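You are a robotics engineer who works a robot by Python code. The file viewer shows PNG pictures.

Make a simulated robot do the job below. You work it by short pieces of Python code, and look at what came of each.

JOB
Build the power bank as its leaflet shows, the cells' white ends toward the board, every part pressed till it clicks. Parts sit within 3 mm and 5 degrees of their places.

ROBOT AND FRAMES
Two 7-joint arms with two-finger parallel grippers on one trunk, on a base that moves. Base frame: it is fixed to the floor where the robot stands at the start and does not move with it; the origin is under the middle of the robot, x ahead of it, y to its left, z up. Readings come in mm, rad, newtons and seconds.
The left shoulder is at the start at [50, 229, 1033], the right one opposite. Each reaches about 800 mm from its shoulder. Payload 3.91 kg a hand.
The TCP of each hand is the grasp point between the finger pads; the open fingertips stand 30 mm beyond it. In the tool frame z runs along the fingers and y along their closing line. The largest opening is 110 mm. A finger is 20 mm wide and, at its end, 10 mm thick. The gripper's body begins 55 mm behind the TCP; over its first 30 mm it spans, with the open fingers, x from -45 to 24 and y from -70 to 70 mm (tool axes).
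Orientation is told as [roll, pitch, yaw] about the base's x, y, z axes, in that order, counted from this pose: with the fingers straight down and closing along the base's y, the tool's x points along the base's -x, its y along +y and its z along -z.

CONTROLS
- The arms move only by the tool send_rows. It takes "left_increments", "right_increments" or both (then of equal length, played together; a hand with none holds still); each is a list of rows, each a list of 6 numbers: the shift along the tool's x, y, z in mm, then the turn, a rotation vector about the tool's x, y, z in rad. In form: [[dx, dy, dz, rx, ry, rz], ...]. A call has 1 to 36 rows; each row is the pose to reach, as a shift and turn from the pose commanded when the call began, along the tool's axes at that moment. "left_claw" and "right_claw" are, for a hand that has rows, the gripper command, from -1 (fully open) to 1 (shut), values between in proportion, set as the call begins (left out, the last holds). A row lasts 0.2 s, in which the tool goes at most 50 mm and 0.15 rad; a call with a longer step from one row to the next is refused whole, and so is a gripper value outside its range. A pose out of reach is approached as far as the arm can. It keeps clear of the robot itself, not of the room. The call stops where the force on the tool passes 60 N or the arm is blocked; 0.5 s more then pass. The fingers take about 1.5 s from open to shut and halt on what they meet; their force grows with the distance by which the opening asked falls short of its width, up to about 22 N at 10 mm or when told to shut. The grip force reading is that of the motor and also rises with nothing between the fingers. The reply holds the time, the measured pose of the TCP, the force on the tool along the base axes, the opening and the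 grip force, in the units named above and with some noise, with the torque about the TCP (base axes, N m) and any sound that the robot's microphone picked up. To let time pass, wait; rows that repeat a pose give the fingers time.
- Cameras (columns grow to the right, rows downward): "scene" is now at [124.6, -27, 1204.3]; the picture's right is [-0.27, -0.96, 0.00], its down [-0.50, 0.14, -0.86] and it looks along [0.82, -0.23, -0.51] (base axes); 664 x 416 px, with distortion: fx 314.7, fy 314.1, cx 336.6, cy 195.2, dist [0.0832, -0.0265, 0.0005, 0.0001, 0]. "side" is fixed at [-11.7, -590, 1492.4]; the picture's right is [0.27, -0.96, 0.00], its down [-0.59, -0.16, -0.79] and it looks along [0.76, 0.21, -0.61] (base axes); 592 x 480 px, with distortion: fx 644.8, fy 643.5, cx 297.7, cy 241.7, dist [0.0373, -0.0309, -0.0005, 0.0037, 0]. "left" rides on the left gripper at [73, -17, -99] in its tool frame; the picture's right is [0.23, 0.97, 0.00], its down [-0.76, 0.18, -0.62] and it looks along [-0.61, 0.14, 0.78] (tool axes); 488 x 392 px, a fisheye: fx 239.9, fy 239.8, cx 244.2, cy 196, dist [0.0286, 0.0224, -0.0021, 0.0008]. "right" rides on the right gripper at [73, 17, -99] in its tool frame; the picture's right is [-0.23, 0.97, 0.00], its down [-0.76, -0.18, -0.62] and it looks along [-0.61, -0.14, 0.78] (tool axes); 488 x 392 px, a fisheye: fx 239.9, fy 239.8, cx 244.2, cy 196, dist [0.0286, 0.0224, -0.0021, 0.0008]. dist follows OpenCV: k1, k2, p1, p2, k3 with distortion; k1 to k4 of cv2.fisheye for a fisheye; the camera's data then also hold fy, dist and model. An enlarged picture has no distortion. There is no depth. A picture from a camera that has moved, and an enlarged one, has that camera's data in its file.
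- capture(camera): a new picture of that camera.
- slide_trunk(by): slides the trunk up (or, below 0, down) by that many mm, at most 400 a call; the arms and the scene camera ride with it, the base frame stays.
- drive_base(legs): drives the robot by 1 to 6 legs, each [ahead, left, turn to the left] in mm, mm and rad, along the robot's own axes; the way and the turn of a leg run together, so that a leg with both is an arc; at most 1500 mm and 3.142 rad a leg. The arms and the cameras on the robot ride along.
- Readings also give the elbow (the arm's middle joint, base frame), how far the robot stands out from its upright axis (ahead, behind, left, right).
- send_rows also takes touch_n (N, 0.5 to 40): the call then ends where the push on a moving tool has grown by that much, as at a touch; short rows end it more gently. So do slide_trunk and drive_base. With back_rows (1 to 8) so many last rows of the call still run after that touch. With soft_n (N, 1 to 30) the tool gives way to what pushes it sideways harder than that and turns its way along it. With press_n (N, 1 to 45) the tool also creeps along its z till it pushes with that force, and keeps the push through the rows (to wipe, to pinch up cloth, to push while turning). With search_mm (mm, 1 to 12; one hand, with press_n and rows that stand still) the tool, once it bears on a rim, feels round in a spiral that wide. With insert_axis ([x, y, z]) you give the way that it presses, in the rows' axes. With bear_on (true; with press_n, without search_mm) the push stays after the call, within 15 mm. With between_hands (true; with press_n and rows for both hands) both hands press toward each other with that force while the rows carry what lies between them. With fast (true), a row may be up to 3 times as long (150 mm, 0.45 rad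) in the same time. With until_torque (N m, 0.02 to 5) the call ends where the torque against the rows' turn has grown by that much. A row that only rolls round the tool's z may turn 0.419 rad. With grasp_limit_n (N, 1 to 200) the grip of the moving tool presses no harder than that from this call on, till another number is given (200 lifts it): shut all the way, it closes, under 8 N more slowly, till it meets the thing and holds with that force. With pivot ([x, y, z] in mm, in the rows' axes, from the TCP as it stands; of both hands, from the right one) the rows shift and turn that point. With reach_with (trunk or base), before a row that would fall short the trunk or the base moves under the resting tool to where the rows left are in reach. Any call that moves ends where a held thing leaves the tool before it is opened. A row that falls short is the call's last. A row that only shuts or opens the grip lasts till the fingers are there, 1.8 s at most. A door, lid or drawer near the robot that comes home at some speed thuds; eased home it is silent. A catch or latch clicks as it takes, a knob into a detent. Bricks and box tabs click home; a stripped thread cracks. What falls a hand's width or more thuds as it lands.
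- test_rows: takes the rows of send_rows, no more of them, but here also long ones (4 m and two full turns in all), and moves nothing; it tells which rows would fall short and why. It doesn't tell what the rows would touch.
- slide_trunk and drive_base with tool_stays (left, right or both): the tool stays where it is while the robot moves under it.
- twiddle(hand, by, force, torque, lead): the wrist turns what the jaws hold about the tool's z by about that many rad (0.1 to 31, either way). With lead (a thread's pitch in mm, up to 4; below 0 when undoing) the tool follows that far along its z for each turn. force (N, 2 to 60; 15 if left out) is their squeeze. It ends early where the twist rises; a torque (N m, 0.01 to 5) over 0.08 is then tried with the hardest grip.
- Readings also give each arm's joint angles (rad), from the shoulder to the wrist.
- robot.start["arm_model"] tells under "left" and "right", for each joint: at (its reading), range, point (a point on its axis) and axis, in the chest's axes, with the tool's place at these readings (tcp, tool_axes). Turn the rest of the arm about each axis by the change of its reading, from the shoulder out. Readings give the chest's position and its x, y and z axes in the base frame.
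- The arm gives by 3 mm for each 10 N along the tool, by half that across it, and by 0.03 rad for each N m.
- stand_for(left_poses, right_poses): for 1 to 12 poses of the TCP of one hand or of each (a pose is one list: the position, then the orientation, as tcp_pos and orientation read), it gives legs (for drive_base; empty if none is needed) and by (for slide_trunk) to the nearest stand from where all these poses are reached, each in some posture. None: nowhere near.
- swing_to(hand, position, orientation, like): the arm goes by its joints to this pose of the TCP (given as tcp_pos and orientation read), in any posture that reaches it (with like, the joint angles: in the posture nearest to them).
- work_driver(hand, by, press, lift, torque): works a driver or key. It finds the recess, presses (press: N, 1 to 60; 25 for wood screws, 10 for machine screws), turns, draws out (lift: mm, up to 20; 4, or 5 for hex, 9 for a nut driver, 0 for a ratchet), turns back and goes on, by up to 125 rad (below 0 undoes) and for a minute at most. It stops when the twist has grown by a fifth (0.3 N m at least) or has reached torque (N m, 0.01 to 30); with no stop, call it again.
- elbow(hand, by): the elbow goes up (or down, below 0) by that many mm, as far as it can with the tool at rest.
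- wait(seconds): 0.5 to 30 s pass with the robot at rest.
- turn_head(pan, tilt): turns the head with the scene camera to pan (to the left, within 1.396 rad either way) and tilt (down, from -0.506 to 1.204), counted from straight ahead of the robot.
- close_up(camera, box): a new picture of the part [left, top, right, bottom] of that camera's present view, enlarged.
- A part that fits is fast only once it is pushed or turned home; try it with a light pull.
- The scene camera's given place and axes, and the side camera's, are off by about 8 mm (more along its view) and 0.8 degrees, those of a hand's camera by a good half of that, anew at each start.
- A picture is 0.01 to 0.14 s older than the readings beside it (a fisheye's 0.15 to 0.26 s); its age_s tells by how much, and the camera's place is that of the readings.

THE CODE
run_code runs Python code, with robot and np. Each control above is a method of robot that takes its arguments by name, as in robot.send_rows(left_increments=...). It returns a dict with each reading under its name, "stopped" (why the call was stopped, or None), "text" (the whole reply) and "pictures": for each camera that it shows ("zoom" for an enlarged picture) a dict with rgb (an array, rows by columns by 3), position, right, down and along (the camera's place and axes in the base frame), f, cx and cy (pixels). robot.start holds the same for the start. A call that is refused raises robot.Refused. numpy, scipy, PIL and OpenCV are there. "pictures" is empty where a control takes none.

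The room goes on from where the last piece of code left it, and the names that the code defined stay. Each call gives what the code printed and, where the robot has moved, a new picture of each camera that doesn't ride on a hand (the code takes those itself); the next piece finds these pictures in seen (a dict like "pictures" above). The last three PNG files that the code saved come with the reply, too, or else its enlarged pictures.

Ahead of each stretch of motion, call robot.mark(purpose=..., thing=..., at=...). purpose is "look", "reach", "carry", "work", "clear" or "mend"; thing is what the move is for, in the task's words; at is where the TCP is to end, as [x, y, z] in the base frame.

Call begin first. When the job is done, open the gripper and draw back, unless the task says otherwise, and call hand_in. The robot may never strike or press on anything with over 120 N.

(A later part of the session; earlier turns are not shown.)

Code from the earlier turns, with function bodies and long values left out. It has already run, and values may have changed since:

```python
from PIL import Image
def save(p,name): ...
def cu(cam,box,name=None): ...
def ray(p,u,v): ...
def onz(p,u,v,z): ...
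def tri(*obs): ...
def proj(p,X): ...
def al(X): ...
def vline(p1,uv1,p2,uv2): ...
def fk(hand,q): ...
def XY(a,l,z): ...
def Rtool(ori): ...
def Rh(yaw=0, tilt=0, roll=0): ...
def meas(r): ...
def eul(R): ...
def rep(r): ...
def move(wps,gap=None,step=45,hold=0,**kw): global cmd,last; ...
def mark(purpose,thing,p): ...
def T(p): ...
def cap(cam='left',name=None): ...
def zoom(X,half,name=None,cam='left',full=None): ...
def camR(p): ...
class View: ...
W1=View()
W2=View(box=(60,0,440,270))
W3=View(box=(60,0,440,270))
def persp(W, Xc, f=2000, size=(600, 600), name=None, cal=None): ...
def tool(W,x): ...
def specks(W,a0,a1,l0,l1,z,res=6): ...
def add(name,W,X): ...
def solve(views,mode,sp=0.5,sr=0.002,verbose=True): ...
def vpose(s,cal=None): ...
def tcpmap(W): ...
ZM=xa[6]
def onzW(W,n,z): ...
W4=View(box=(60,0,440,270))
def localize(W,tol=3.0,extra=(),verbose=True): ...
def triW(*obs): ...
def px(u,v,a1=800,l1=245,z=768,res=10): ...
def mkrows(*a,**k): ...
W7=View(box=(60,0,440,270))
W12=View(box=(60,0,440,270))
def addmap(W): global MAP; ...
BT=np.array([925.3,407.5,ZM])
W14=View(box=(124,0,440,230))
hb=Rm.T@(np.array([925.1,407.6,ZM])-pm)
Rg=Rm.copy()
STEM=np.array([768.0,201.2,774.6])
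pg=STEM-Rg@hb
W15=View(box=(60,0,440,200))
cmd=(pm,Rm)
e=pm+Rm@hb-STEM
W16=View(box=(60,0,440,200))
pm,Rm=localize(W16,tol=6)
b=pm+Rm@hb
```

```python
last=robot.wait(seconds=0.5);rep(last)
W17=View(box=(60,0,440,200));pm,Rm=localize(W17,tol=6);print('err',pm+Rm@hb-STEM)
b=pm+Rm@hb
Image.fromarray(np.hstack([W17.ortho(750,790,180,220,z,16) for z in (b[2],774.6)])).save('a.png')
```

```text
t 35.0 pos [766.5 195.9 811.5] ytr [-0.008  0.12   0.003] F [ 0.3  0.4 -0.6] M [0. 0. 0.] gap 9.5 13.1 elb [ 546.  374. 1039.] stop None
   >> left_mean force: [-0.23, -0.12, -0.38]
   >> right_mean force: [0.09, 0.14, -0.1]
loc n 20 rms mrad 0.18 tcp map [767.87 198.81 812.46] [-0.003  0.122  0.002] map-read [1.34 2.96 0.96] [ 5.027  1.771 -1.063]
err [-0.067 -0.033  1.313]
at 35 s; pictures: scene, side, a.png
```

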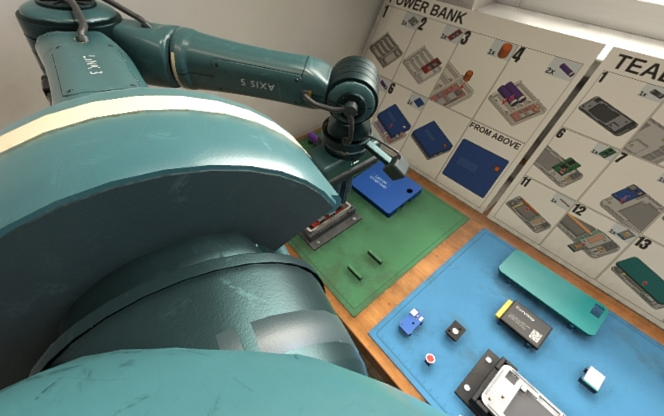

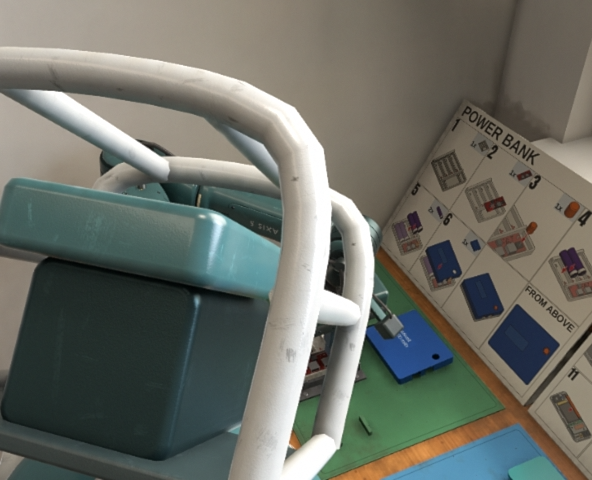

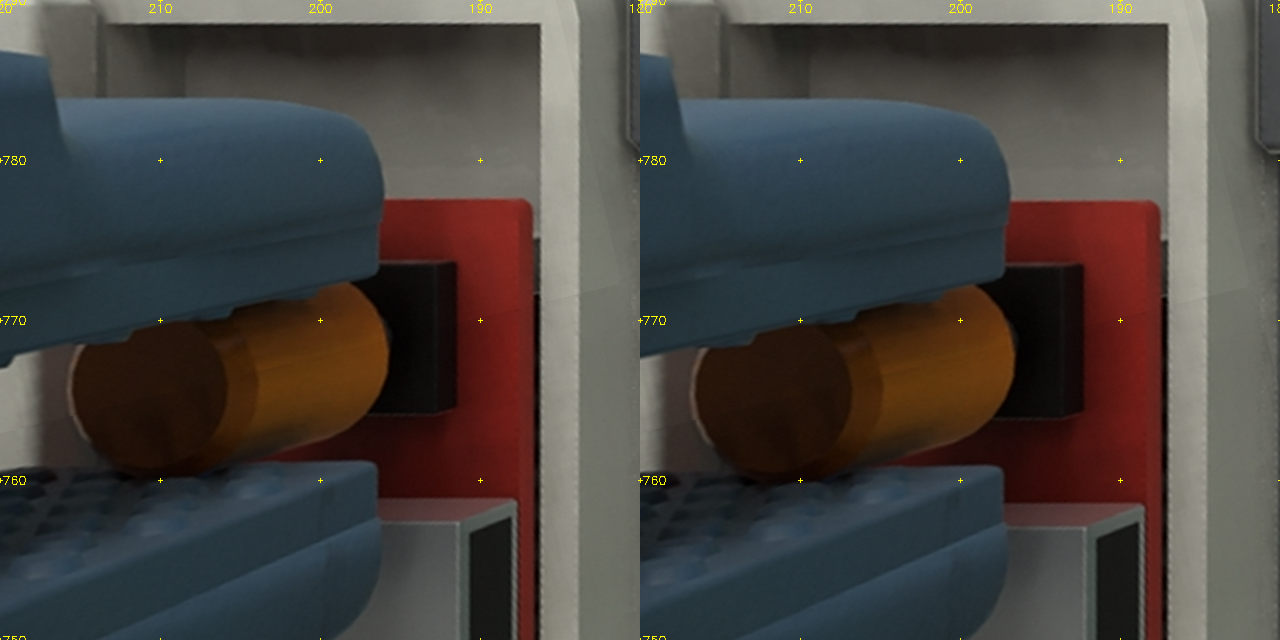

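```python
cmd=(pm,Rm);mark('work','button',pm-[0,0,5.6])
r=move([(pm-[0,0,8],Rm,0.8)],touch_n=5)
W18=View(box=(60,0,440,200));pm,Rm=localize(W18,tol=6);print('err',pm+Rm@hb-STEM)
b=pm+Rm@hb
Image.fromarray(np.hstack([W18.ortho(750,790,180,220,z,16) for z in (b[2],b[2]+11.8)])).save('a.png')
```

```text
t 37.7 pos [766.9 196.5 807.8] ytr [-0.007  0.12   0.003] F [ 0.5 -0.2  0.2] M [ 0.02 -0.01  0.03] gap 9.5 13.1 elb [ 550.  374. 1036.] stop stopped in row 10 (left hand): the force on the tool changed by as much as was asked; the commanded pose now lies on the row's line, as far along as the tool got
   >> left joints allow a turn about the tool's z of: [2.094, -3.665]
   >> heard: snap
   >> stopped in row 10 (left hand): the force on the tool changed by as much as was asked; the commanded pose now lies on the row's line, as far along as the tool got
loc n 20 rms mrad 0.18 tcp map [767.98 199.01 807.53] [-0.003  0.122  0.002] map-read [ 1.09  2.54 -0.27] [ 4.25   2.072 -1.375]
err [ 0.053  0.174 -3.612]
at 38 s; pictures: scene, side, a.png
```

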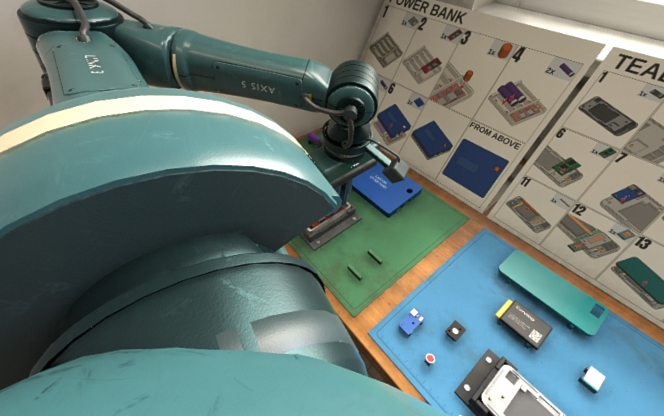

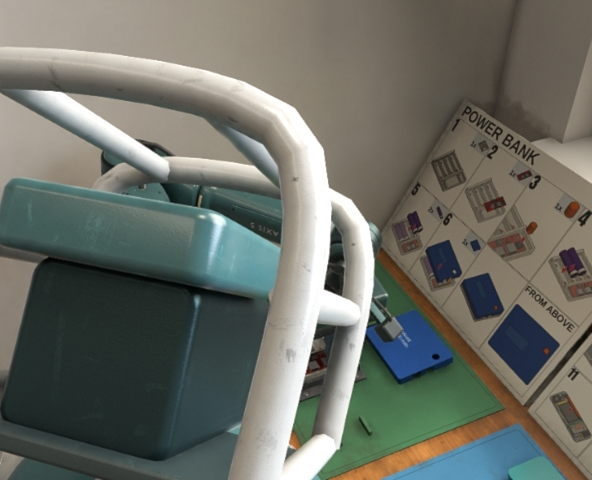

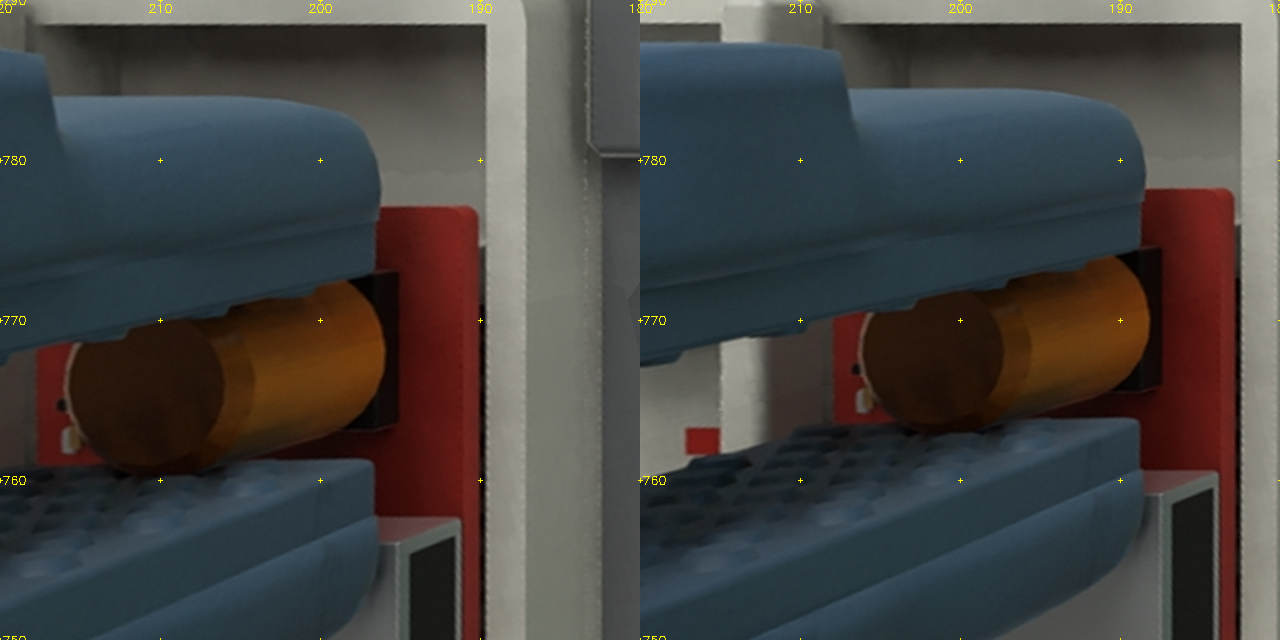

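```python
cmd=(pm,Rm);mark('work','button',pm+[0,0,0.7])
r=move([(pm+[0,0,0.7],Rm)],hold=2)
Image.fromarray(np.clip(np.hstack([W.ortho(695,895,345,435,756,6) for W in (W2,W3,W12)])*1.4,0,255).astype(np.uint8)).save('a.png')
Image.fromarray(np.hstack([W.ortho(695,795,280,305,768,12) for W in (W1,W2,W3,W4,W7)])).save('b.png')
Image.fromarray(np.hstack([W.ortho(745,795,215,240,768,16) for W in (W1,W2,W3,W4)])).save('c.png')
```

```text
t 38.3 pos [766.7 196.6 807.9] ytr [-0.007  0.118  0.003] F [ 2.4 -0.7 -0.1] M [-0.06 -0.07  0.04] gap 9.5 13.5 elb [ 549.  377. 1039.] stop None
   >> left_mean force: [0.31, -2.73, -0.09]
   >> right_mean force: [-0.2, 0.19, -0.16]
   >> left joints allow a turn about the tool's z of: [2.094, -3.665]
at 38 s; pictures: scene, side, a.png, b.png, c.png
```

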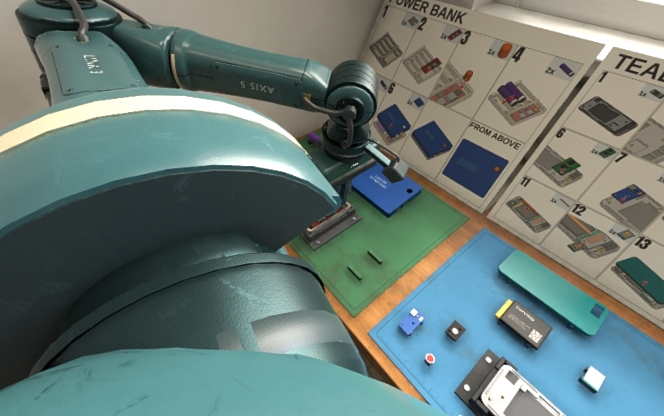

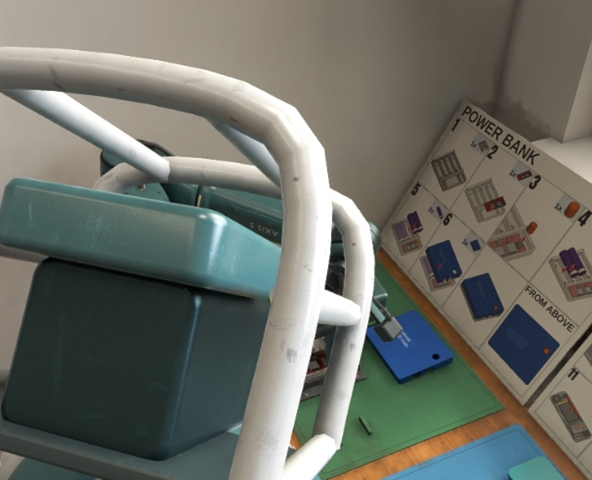

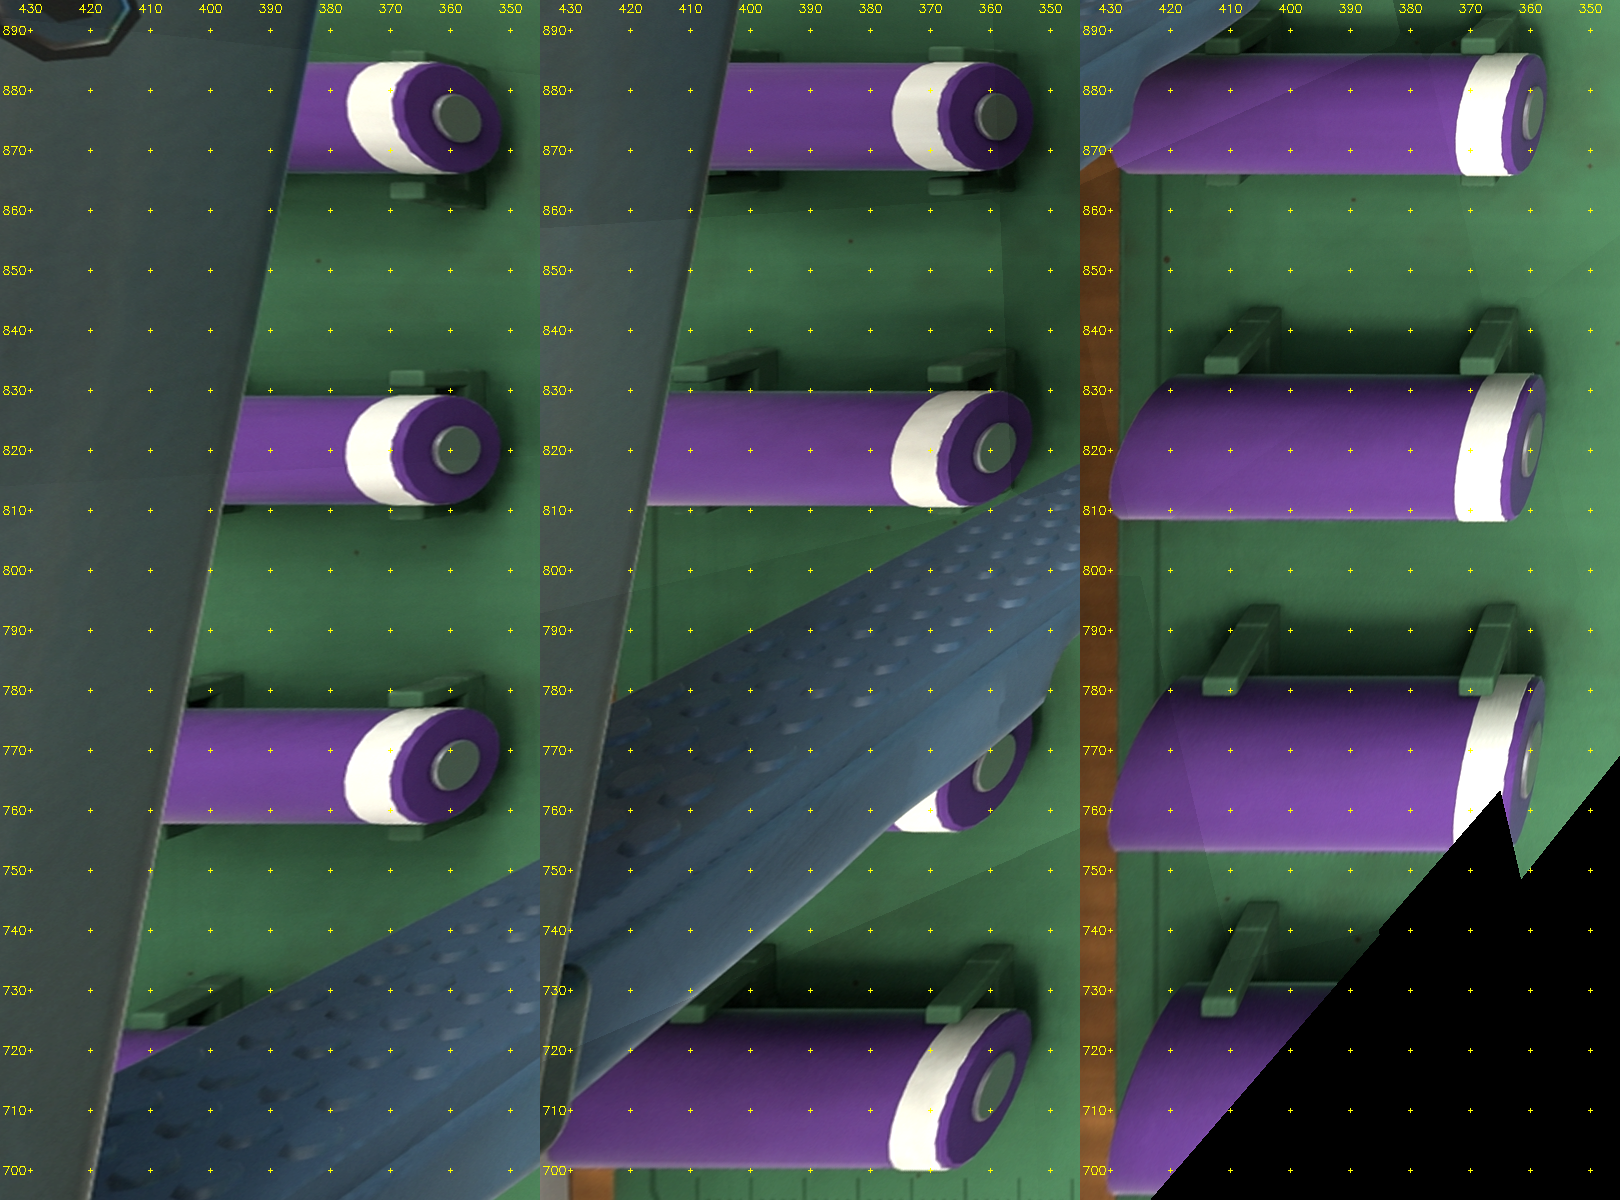

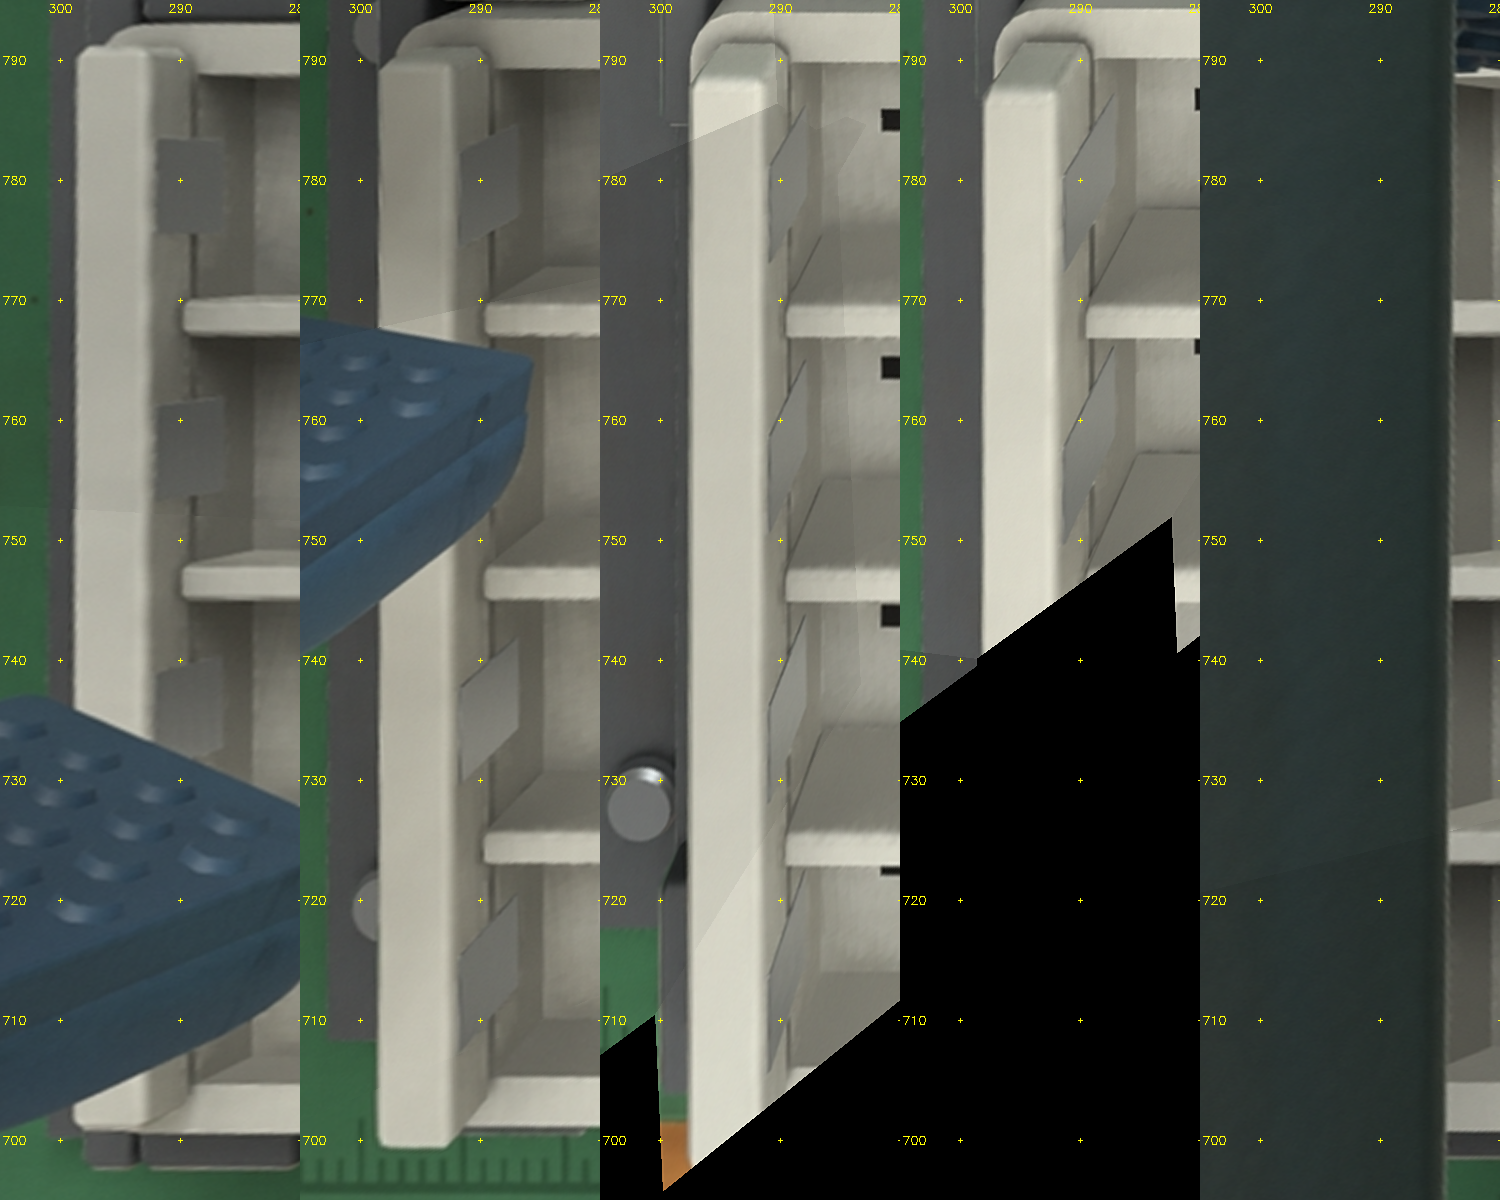

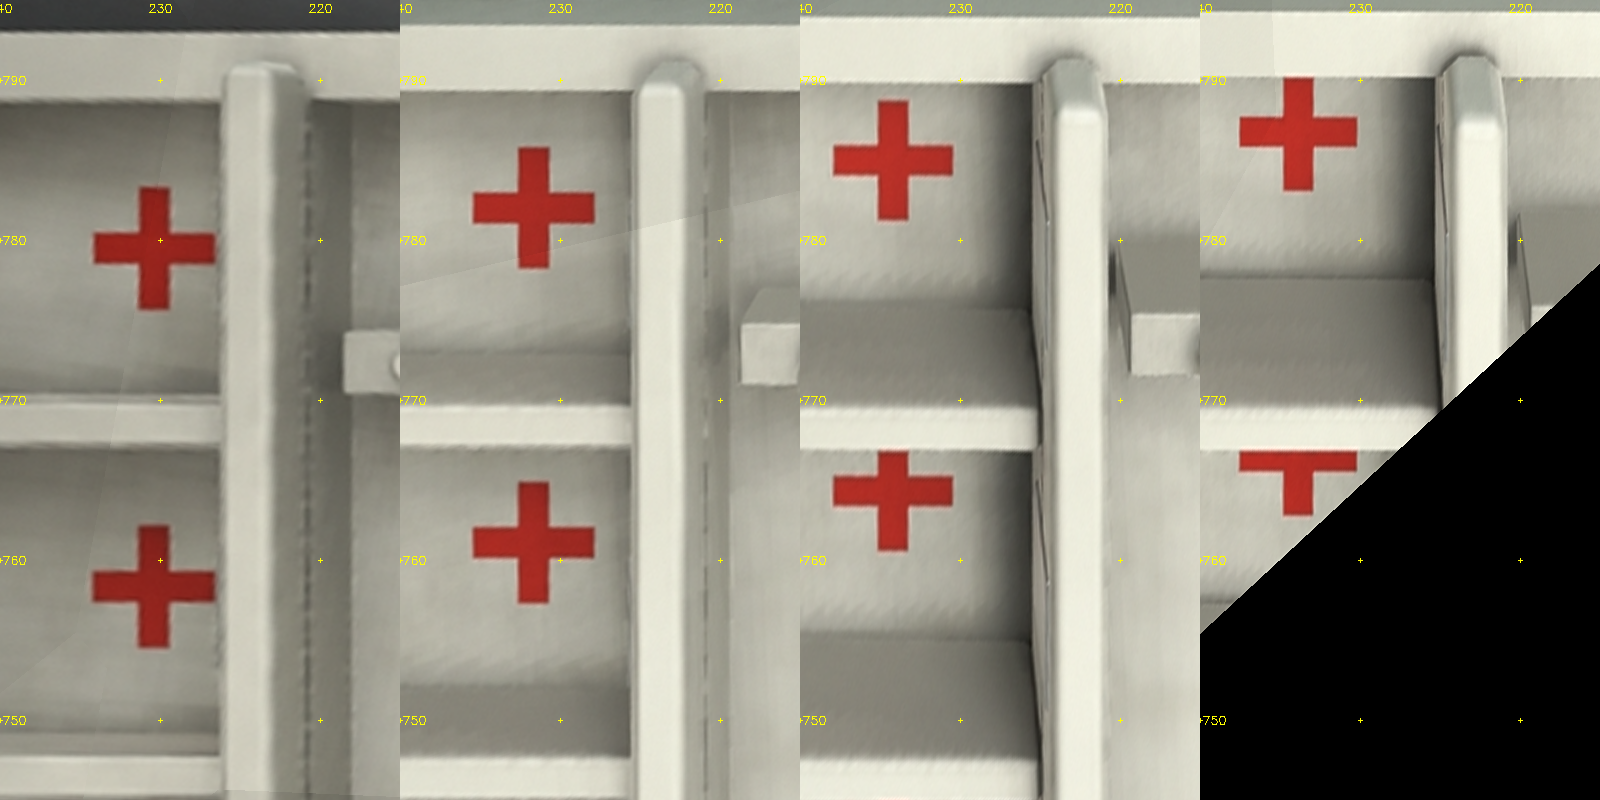

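```python
r=move([(cmd[0]+[0.2,0,0.6],cmd[1])],hold=2)
```

```text
t 39.0 pos [767.  196.8 808. ] ytr [-0.006  0.12   0.004] F [ 0.5 -0.7 -0.7] M [-0.02 -0.05 -0.02] gap 9.5 12.7 elb [ 546.  373. 1040.] stop None
   >> left_mean force: [0.75, -0.84, -0.3]
   >> right_mean force: [-0.33, 0.01, -0.15]
   >> left joints allow a turn about the tool's z of: [2.094, -3.665]
at 39 s; pictures: scene, side
```

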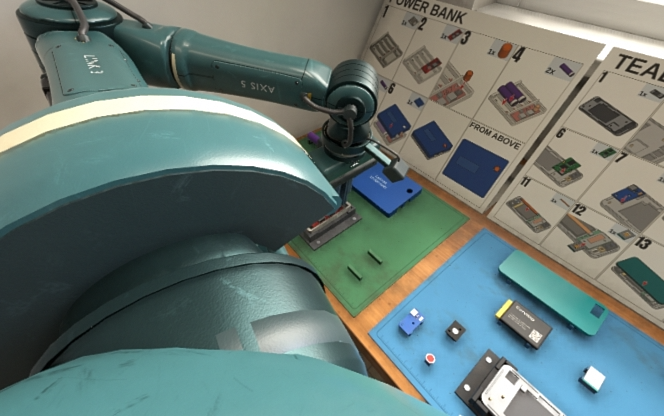

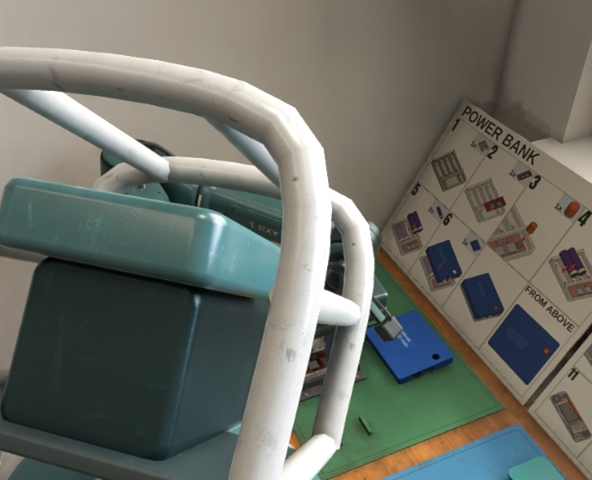

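```python
W19=View(box=(60,0,440,200));pm,Rm=localize(W19,tol=6);print('err',pm+Rm@hb-STEM)
Image.fromarray(np.hstack([W.ortho(695,800,175,235,766.4,11) for W in (W18,W19)])).save('a.png')
```

```text
loc n 20 rms mrad 0.16 tcp map [767.86 199.19 808.31] [-0.002  0.121  0.001] map-read [0.86 2.43 0.31] [ 3.381  0.904 -3.284]
err [-0.032  0.31  -2.829]
at 39 s; pictures: a.png
```

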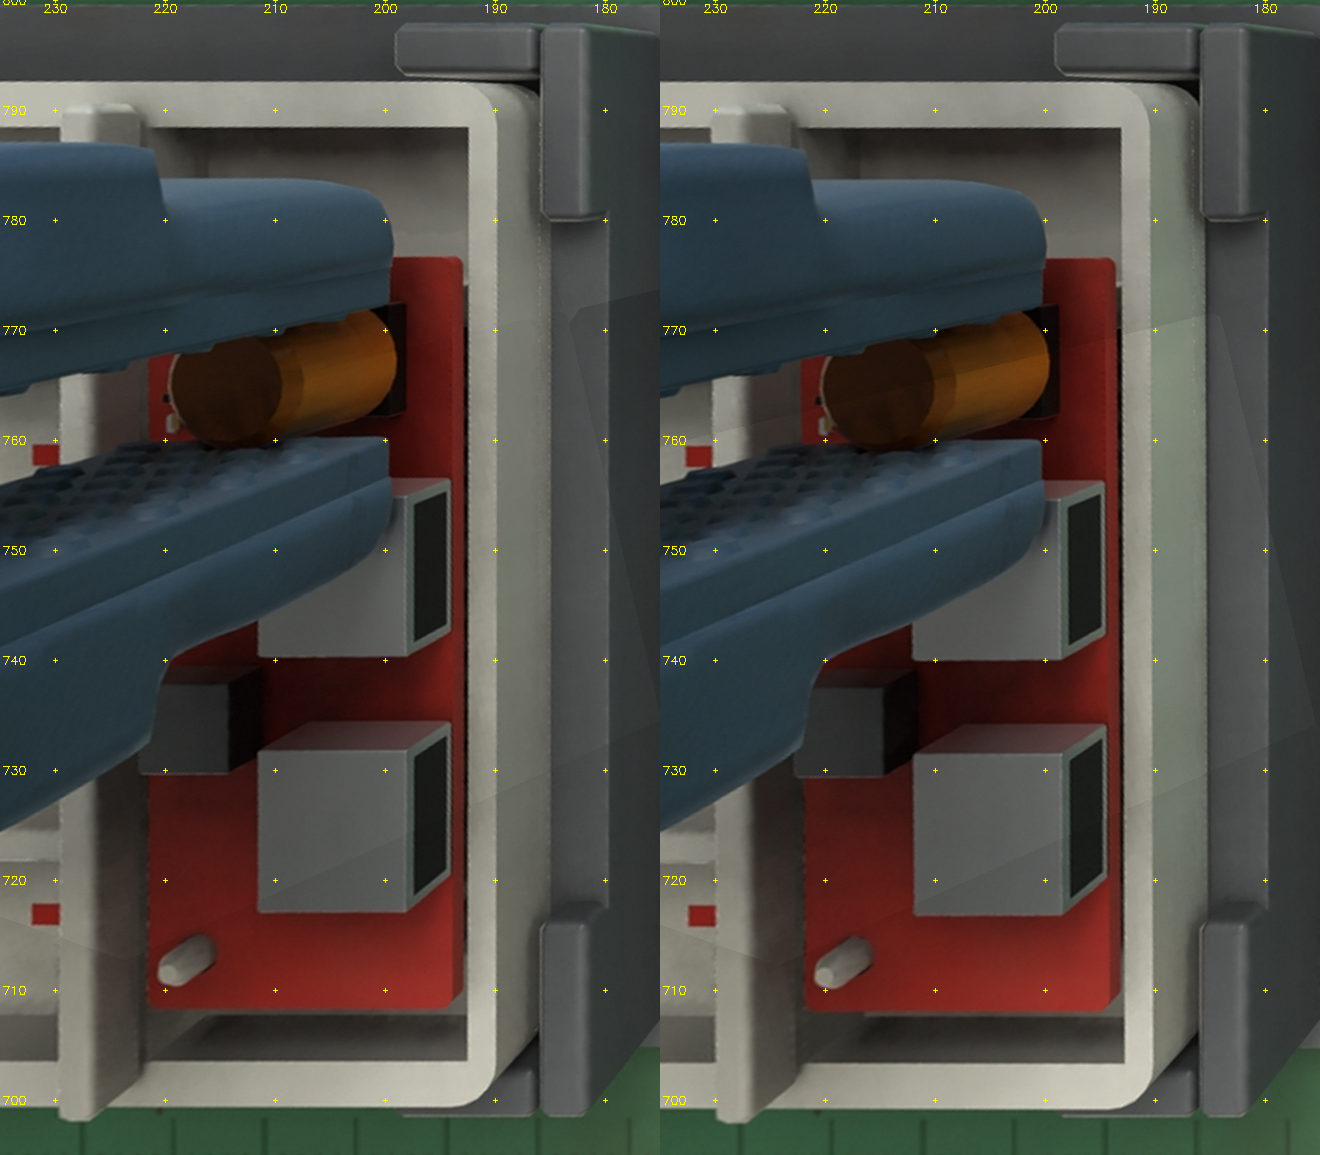

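```python
cmd=(pm,Rm)
mark('clear','button',pm+[0,5,22])
r=move([(pm+[0,-0.15,-0.9],Rm)],gap=20,hold=1)
CA=[712.9,767.2,820.0,875.6];CZ=755.1;CL=392.25;TIP=31.2
R0h=Rh()
pc=np.array([CA[0],CL,CZ-0.7+TIP])
mark('reach','first cell',pc)
r=move([(pm+[0,0,12],Rm,13),(pm+[-8,25,28],Rh(0,0.1),32),(pc+[8,-35,42],Rh(0,0.02),42),(pc+[0,-2,22],R0h,22),(pc+[0,0,14],R0h,10)],gap=32,hold=3)
W20=View(box=(60,0,440,270));pm,Rm=localize(W20,tol=6);print('err',pm-cmd[0])
Image.fromarray(W20.full['rgb']).resize((976,784),Image.LANCZOS).save('a.png')
W20.ortho(680,790,340,450,CZ,9,name='b.png');
```

```text
t 39.8 pos [767.  196.8 808.1] ytr [-0.006  0.12   0.004] F [0.2 0.4 0.3] M [0.03 0.04 0.  ] gap 19.9 0.0 elb [ 546.  373. 1040.] stop None
   >> left joints allow a turn about the tool's z of: [2.094, -3.665]
t 42.3 pos [712.4 391.6 797.5] ytr [-0.008 -0.002 -0.003] F [-0.6  0.2 -0.5] M [-0.   -0.02  0.04] gap 31.7 0.1 elb [ 421.  356. 1053.] stop None
   >> left_mean force: [0.26, -0.32, 0.16]
   >> right_mean force: [0.0, -0.15, 0.12]
   >> left joints allow a turn about the tool's z of: [1.222, -4.538]
loc n 13 rms mrad 0.27 tcp map [712.71 391.77 798.89] [-0.007 -0.004 -0.004] map-read [0.32 0.18 1.39] [ 1.078 -1.887 -0.518]
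err [-0.19  -0.479 -0.706]
at 42 s; pictures: scene, side, a.png, b.png
```

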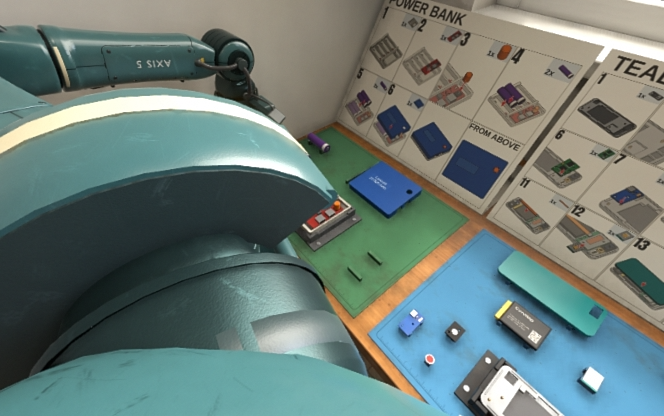

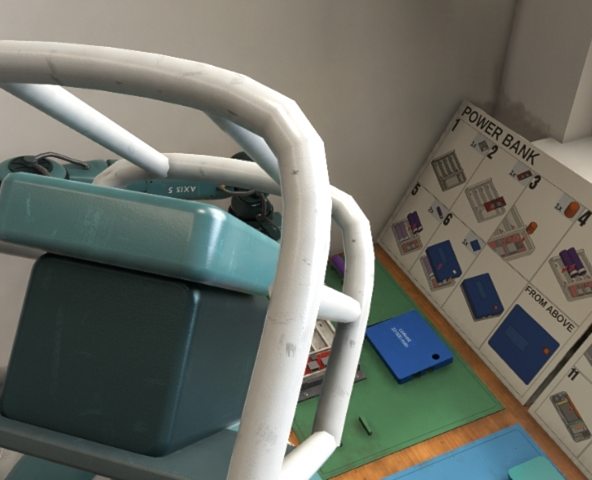

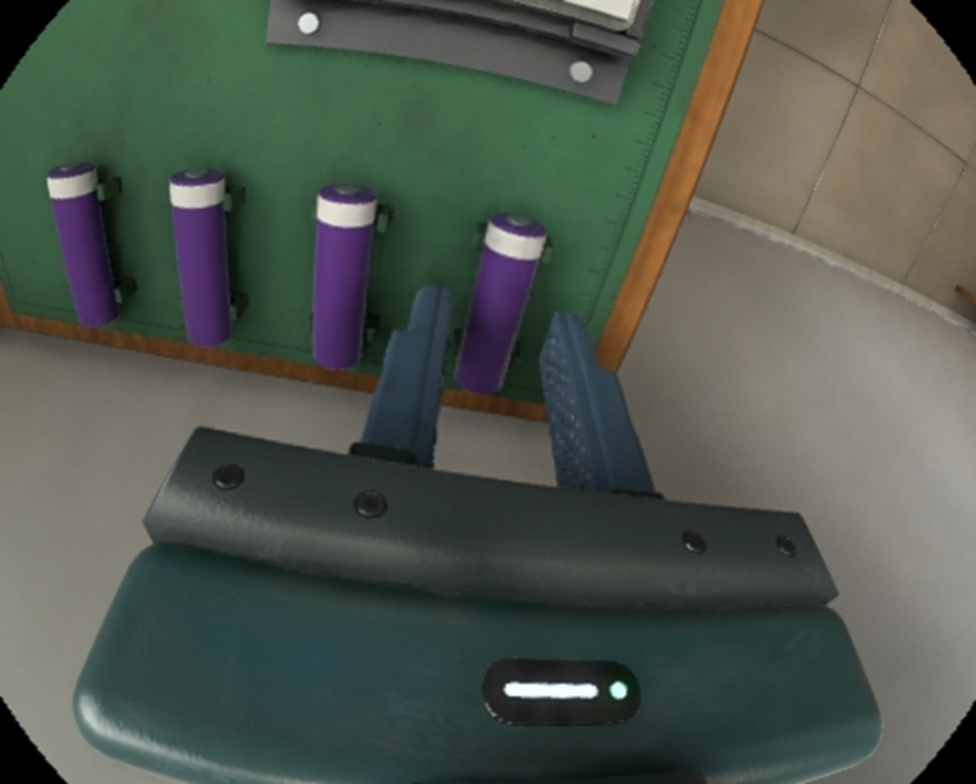

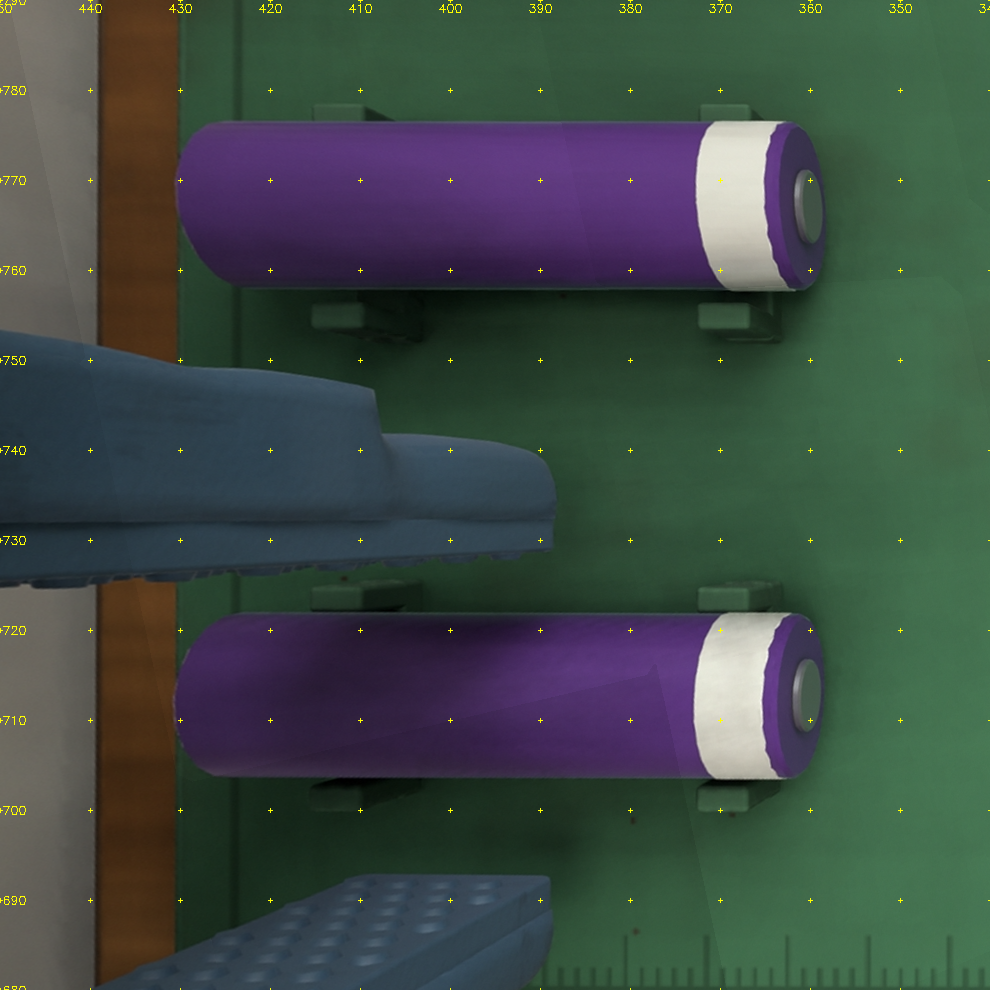

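```python
addmap(W20)
def purple(im):
    im=im.astype(float)+1;return (im[...,2]-im[...,1])/(im[...,2]+im[...,1])
def cell_a(W,a,l,z,half=18):
    im=W.ortho(a-half,a+half,l-2,l+2,z,20,grid=False).astype(float).mean(1);s=im[:,2]-im[:,1]
    k=np.where(s>2)[0]
    if len(k)==0: return np.nan,np.nan
    return a+half-(k[0]+k[-1])/2/20,(k[-1]-k[0])/20
for a in CA:
    rows=[];
    for W in (W2,W3,W12,W20):
        c,w=cell_a(W,a,380,CZ,20);o=W.pose()[0];sl=(c-o[0])/(o[2]-CZ)
        # centre from the bisector of both tangent rays
        t1=np.arctan((c+w/2-o[0])/(o[2]-CZ));t2=np.arctan((c-w/2-o[0])/(o[2]-CZ));tm=(t1+t2)/2
        rows.append([o[0]+np.tan(tm)*(o[2]-CZ),np.tan(tm),2*np.sin((t1-t2)/2)*(o[2]-CZ)/np.cos(tm)])
    print(np.array(rows))
```

```text
[[713.919  -0.653  33.266]
 [712.572  -1.091  17.219]
 [    nan     nan     nan]
 [712.803  -0.14   18.039]]
[[767.163  -0.363  18.118]
 [772.095  -0.69   26.045]
 [766.956  -1.289  17.808]
 [767.195   0.235  17.926]]
[[820.008  -0.074  18.078]
 [820.046  -0.366  17.805]
 [819.914  -0.912  17.757]
 [819.972   0.598  17.81 ]]
[[875.624   0.229  17.962]
 [875.695   0.009  17.966]
 [875.792  -0.514  17.837]
 [    nan     nan     nan]]
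at 42 s; pictures: none, as the robot has not moved
```

```python
CA=[712.8,767.2,820.0,875.7];CL=392.1
cmd=(pm,Rm);pc=np.array([CA[0],CL,CZ-0.8])-R0h@[0,0,TIP]
r=move([(pc,R0h,7)],gap=26,hold=3)
W21=View(box=(60,0,440,230));pm,Rm=localize(W21,tol=6);print('err',pm-cmd[0],pm+Rm@[0,0,TIP]-[CA[0],CL,CZ])
W21.ortho(690,740,345,440,CZ,12,name='b.png');
```

```text
t 43.4 pos [712.2 390.3 784.8] ytr [-0.001  0.002  0.006] F [0.3 0.7 0.3] M [ 0.   -0.03  0.  ] gap 25.8 0.0 elb [ 423.  357. 1054.] stop None
   >> left_mean force: [0.21, -0.21, -0.19]
   >> right_mean force: [0.02, 0.09, -0.39]
   >> left joints allow a turn about the tool's z of: [1.396, -4.538]
loc n 15 rms mrad 0.27 tcp map [712.86 391.05 785.91] [0.002 0.003 0.005] map-read [0.61 0.75 1.11] [ 2.618  1.096 -1.483]
err [ 0.056 -1.049  0.408] [-0.086 -0.953 -0.392]
at 43 s; pictures: scene, side, b.png
```

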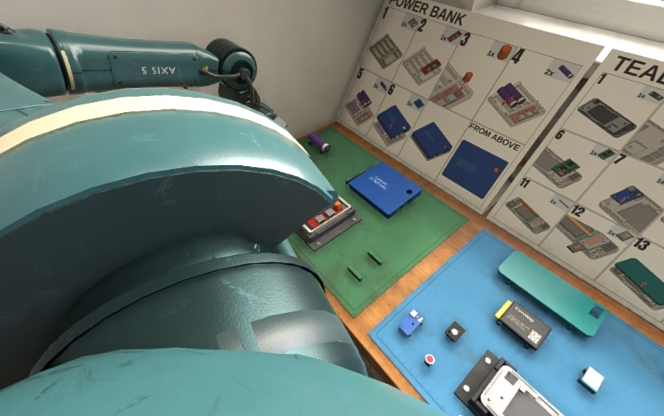

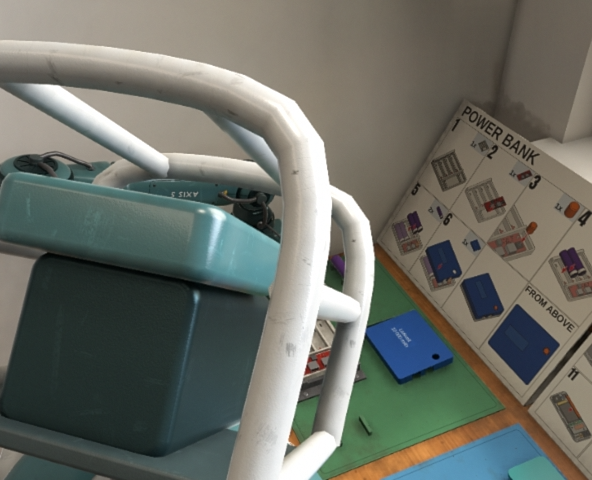

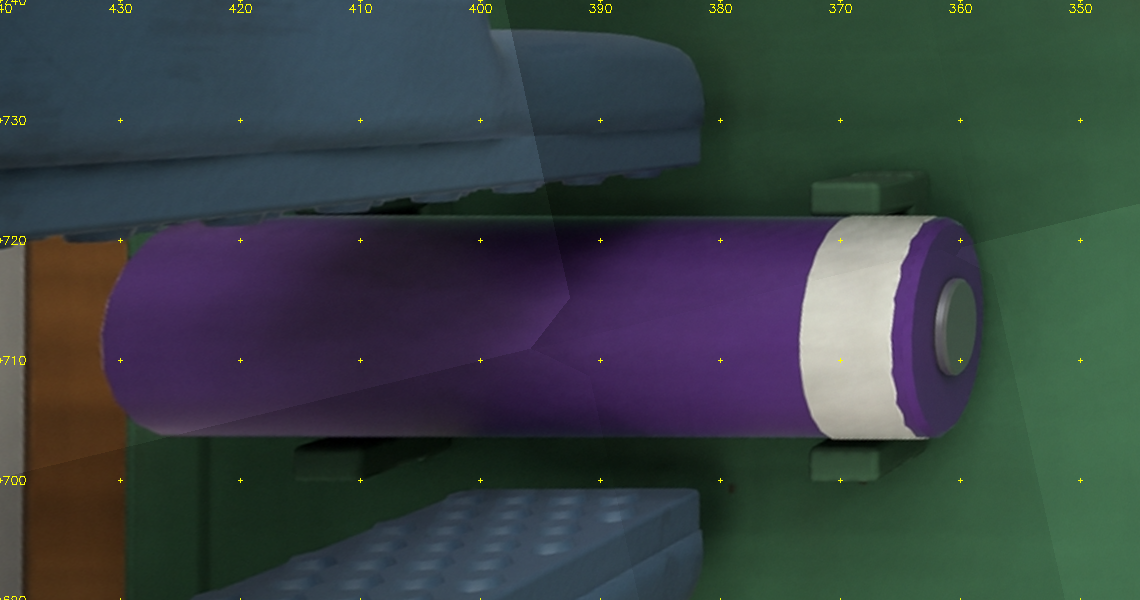

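```python
cmd=(pm,Rm)
r=move([(pm+[0,0,-0.4],Rm)],gap=0,grasp_limit_n=18)
W22=View(box=(60,0,440,230));pm,Rm=localize(W22,tol=6);print(pm+Rm@[0,0,TIP]-[CA[0],CL,CZ])
SA=[713.65,735.6,757.55,779.5];SL=257.1;SZ=768.7
def cellpose(W,a):
    c1,_=cell_a(W,a,377,CZ,11);return c1
ca=cellpose(W22,CA[0]);print(ca)
hc=Rm.T@(np.array([ca,CL,CZ])-pm);Rg=Rm.copy()
S=np.array([SA[0],SL,SZ]);pg=S-Rg@hc
cmd=(pm,Rm);mark('carry','first cell',pg)
r=move([(pm+[0,0,10],Rm,10),(pm+[0,-10,32],Rm,25),(pm+[0,-40,45],Rm,33),(pg+[0,20,30],Rm,38),(pg+[0,3,24],Rm,19),(pg+[0,0,17],Rm,8)],hold=3)
W23=View(box=(60,0,440,270));pm,Rm=localize(W23,tol=6);c=pm+Rm@hc;print('err',c-S)
Image.fromarray(np.vstack([W22.ortho(ca-20,ca+20,CL-50,CL+50,CZ,12),W23.ortho(c[0]-20,c[0]+20,c[1]-50,c[1]+50,c[2],12)])).save('a.png')
Image.fromarray(np.vstack([W.ortho(745,800,180,305,766.3,10) for W in (W1,W23)])).save('b.png')
```

```text
t 44.2 pos [710.3 390.7 785. ] ytr [-0.001  0.002  0.006] F [-0.5 -0.2 -0.3] M [ 0.   -0.03 -0.01] gap 17.5 17.7 elb [ 424.  356. 1052.] stop None
   >> left joints allow a turn about the tool's z of: [1.396, -4.538]
loc n 15 rms mrad 0.3 tcp map [712.08 391.58 786.01] [0.002 0.003 0.004] map-read [1.8  0.84 1.01] [ 2.431  1.091 -2.187]
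[-0.841 -0.427 -0.291]
711.875
t 46.3 pos [714.2 254.7 818.2] ytr [-0.001  0.002  0.006] F [ 1.   0.5 -0.7] M [-0.02  0.03  0.  ] gap 17.4 17.6 elb [ 437.  364. 1058.] stop None
   >> left_mean force: [-0.16, 0.19, -0.75]
   >> right_mean force: [-0.14, 0.2, 0.21]
   >> left joints allow a turn about the tool's z of: [1.745, -4.014]
loc n 13 rms mrad 0.3 tcp map [715.33 256.53 817.67] [0.004 0.003 0.003] map-read [ 1.14  1.87 -0.53] [ 4.708  0.615 -3.216]
err [ 1.509 -0.064 18.064]
at 46 s; pictures: scene, side, a.png, b.png
```

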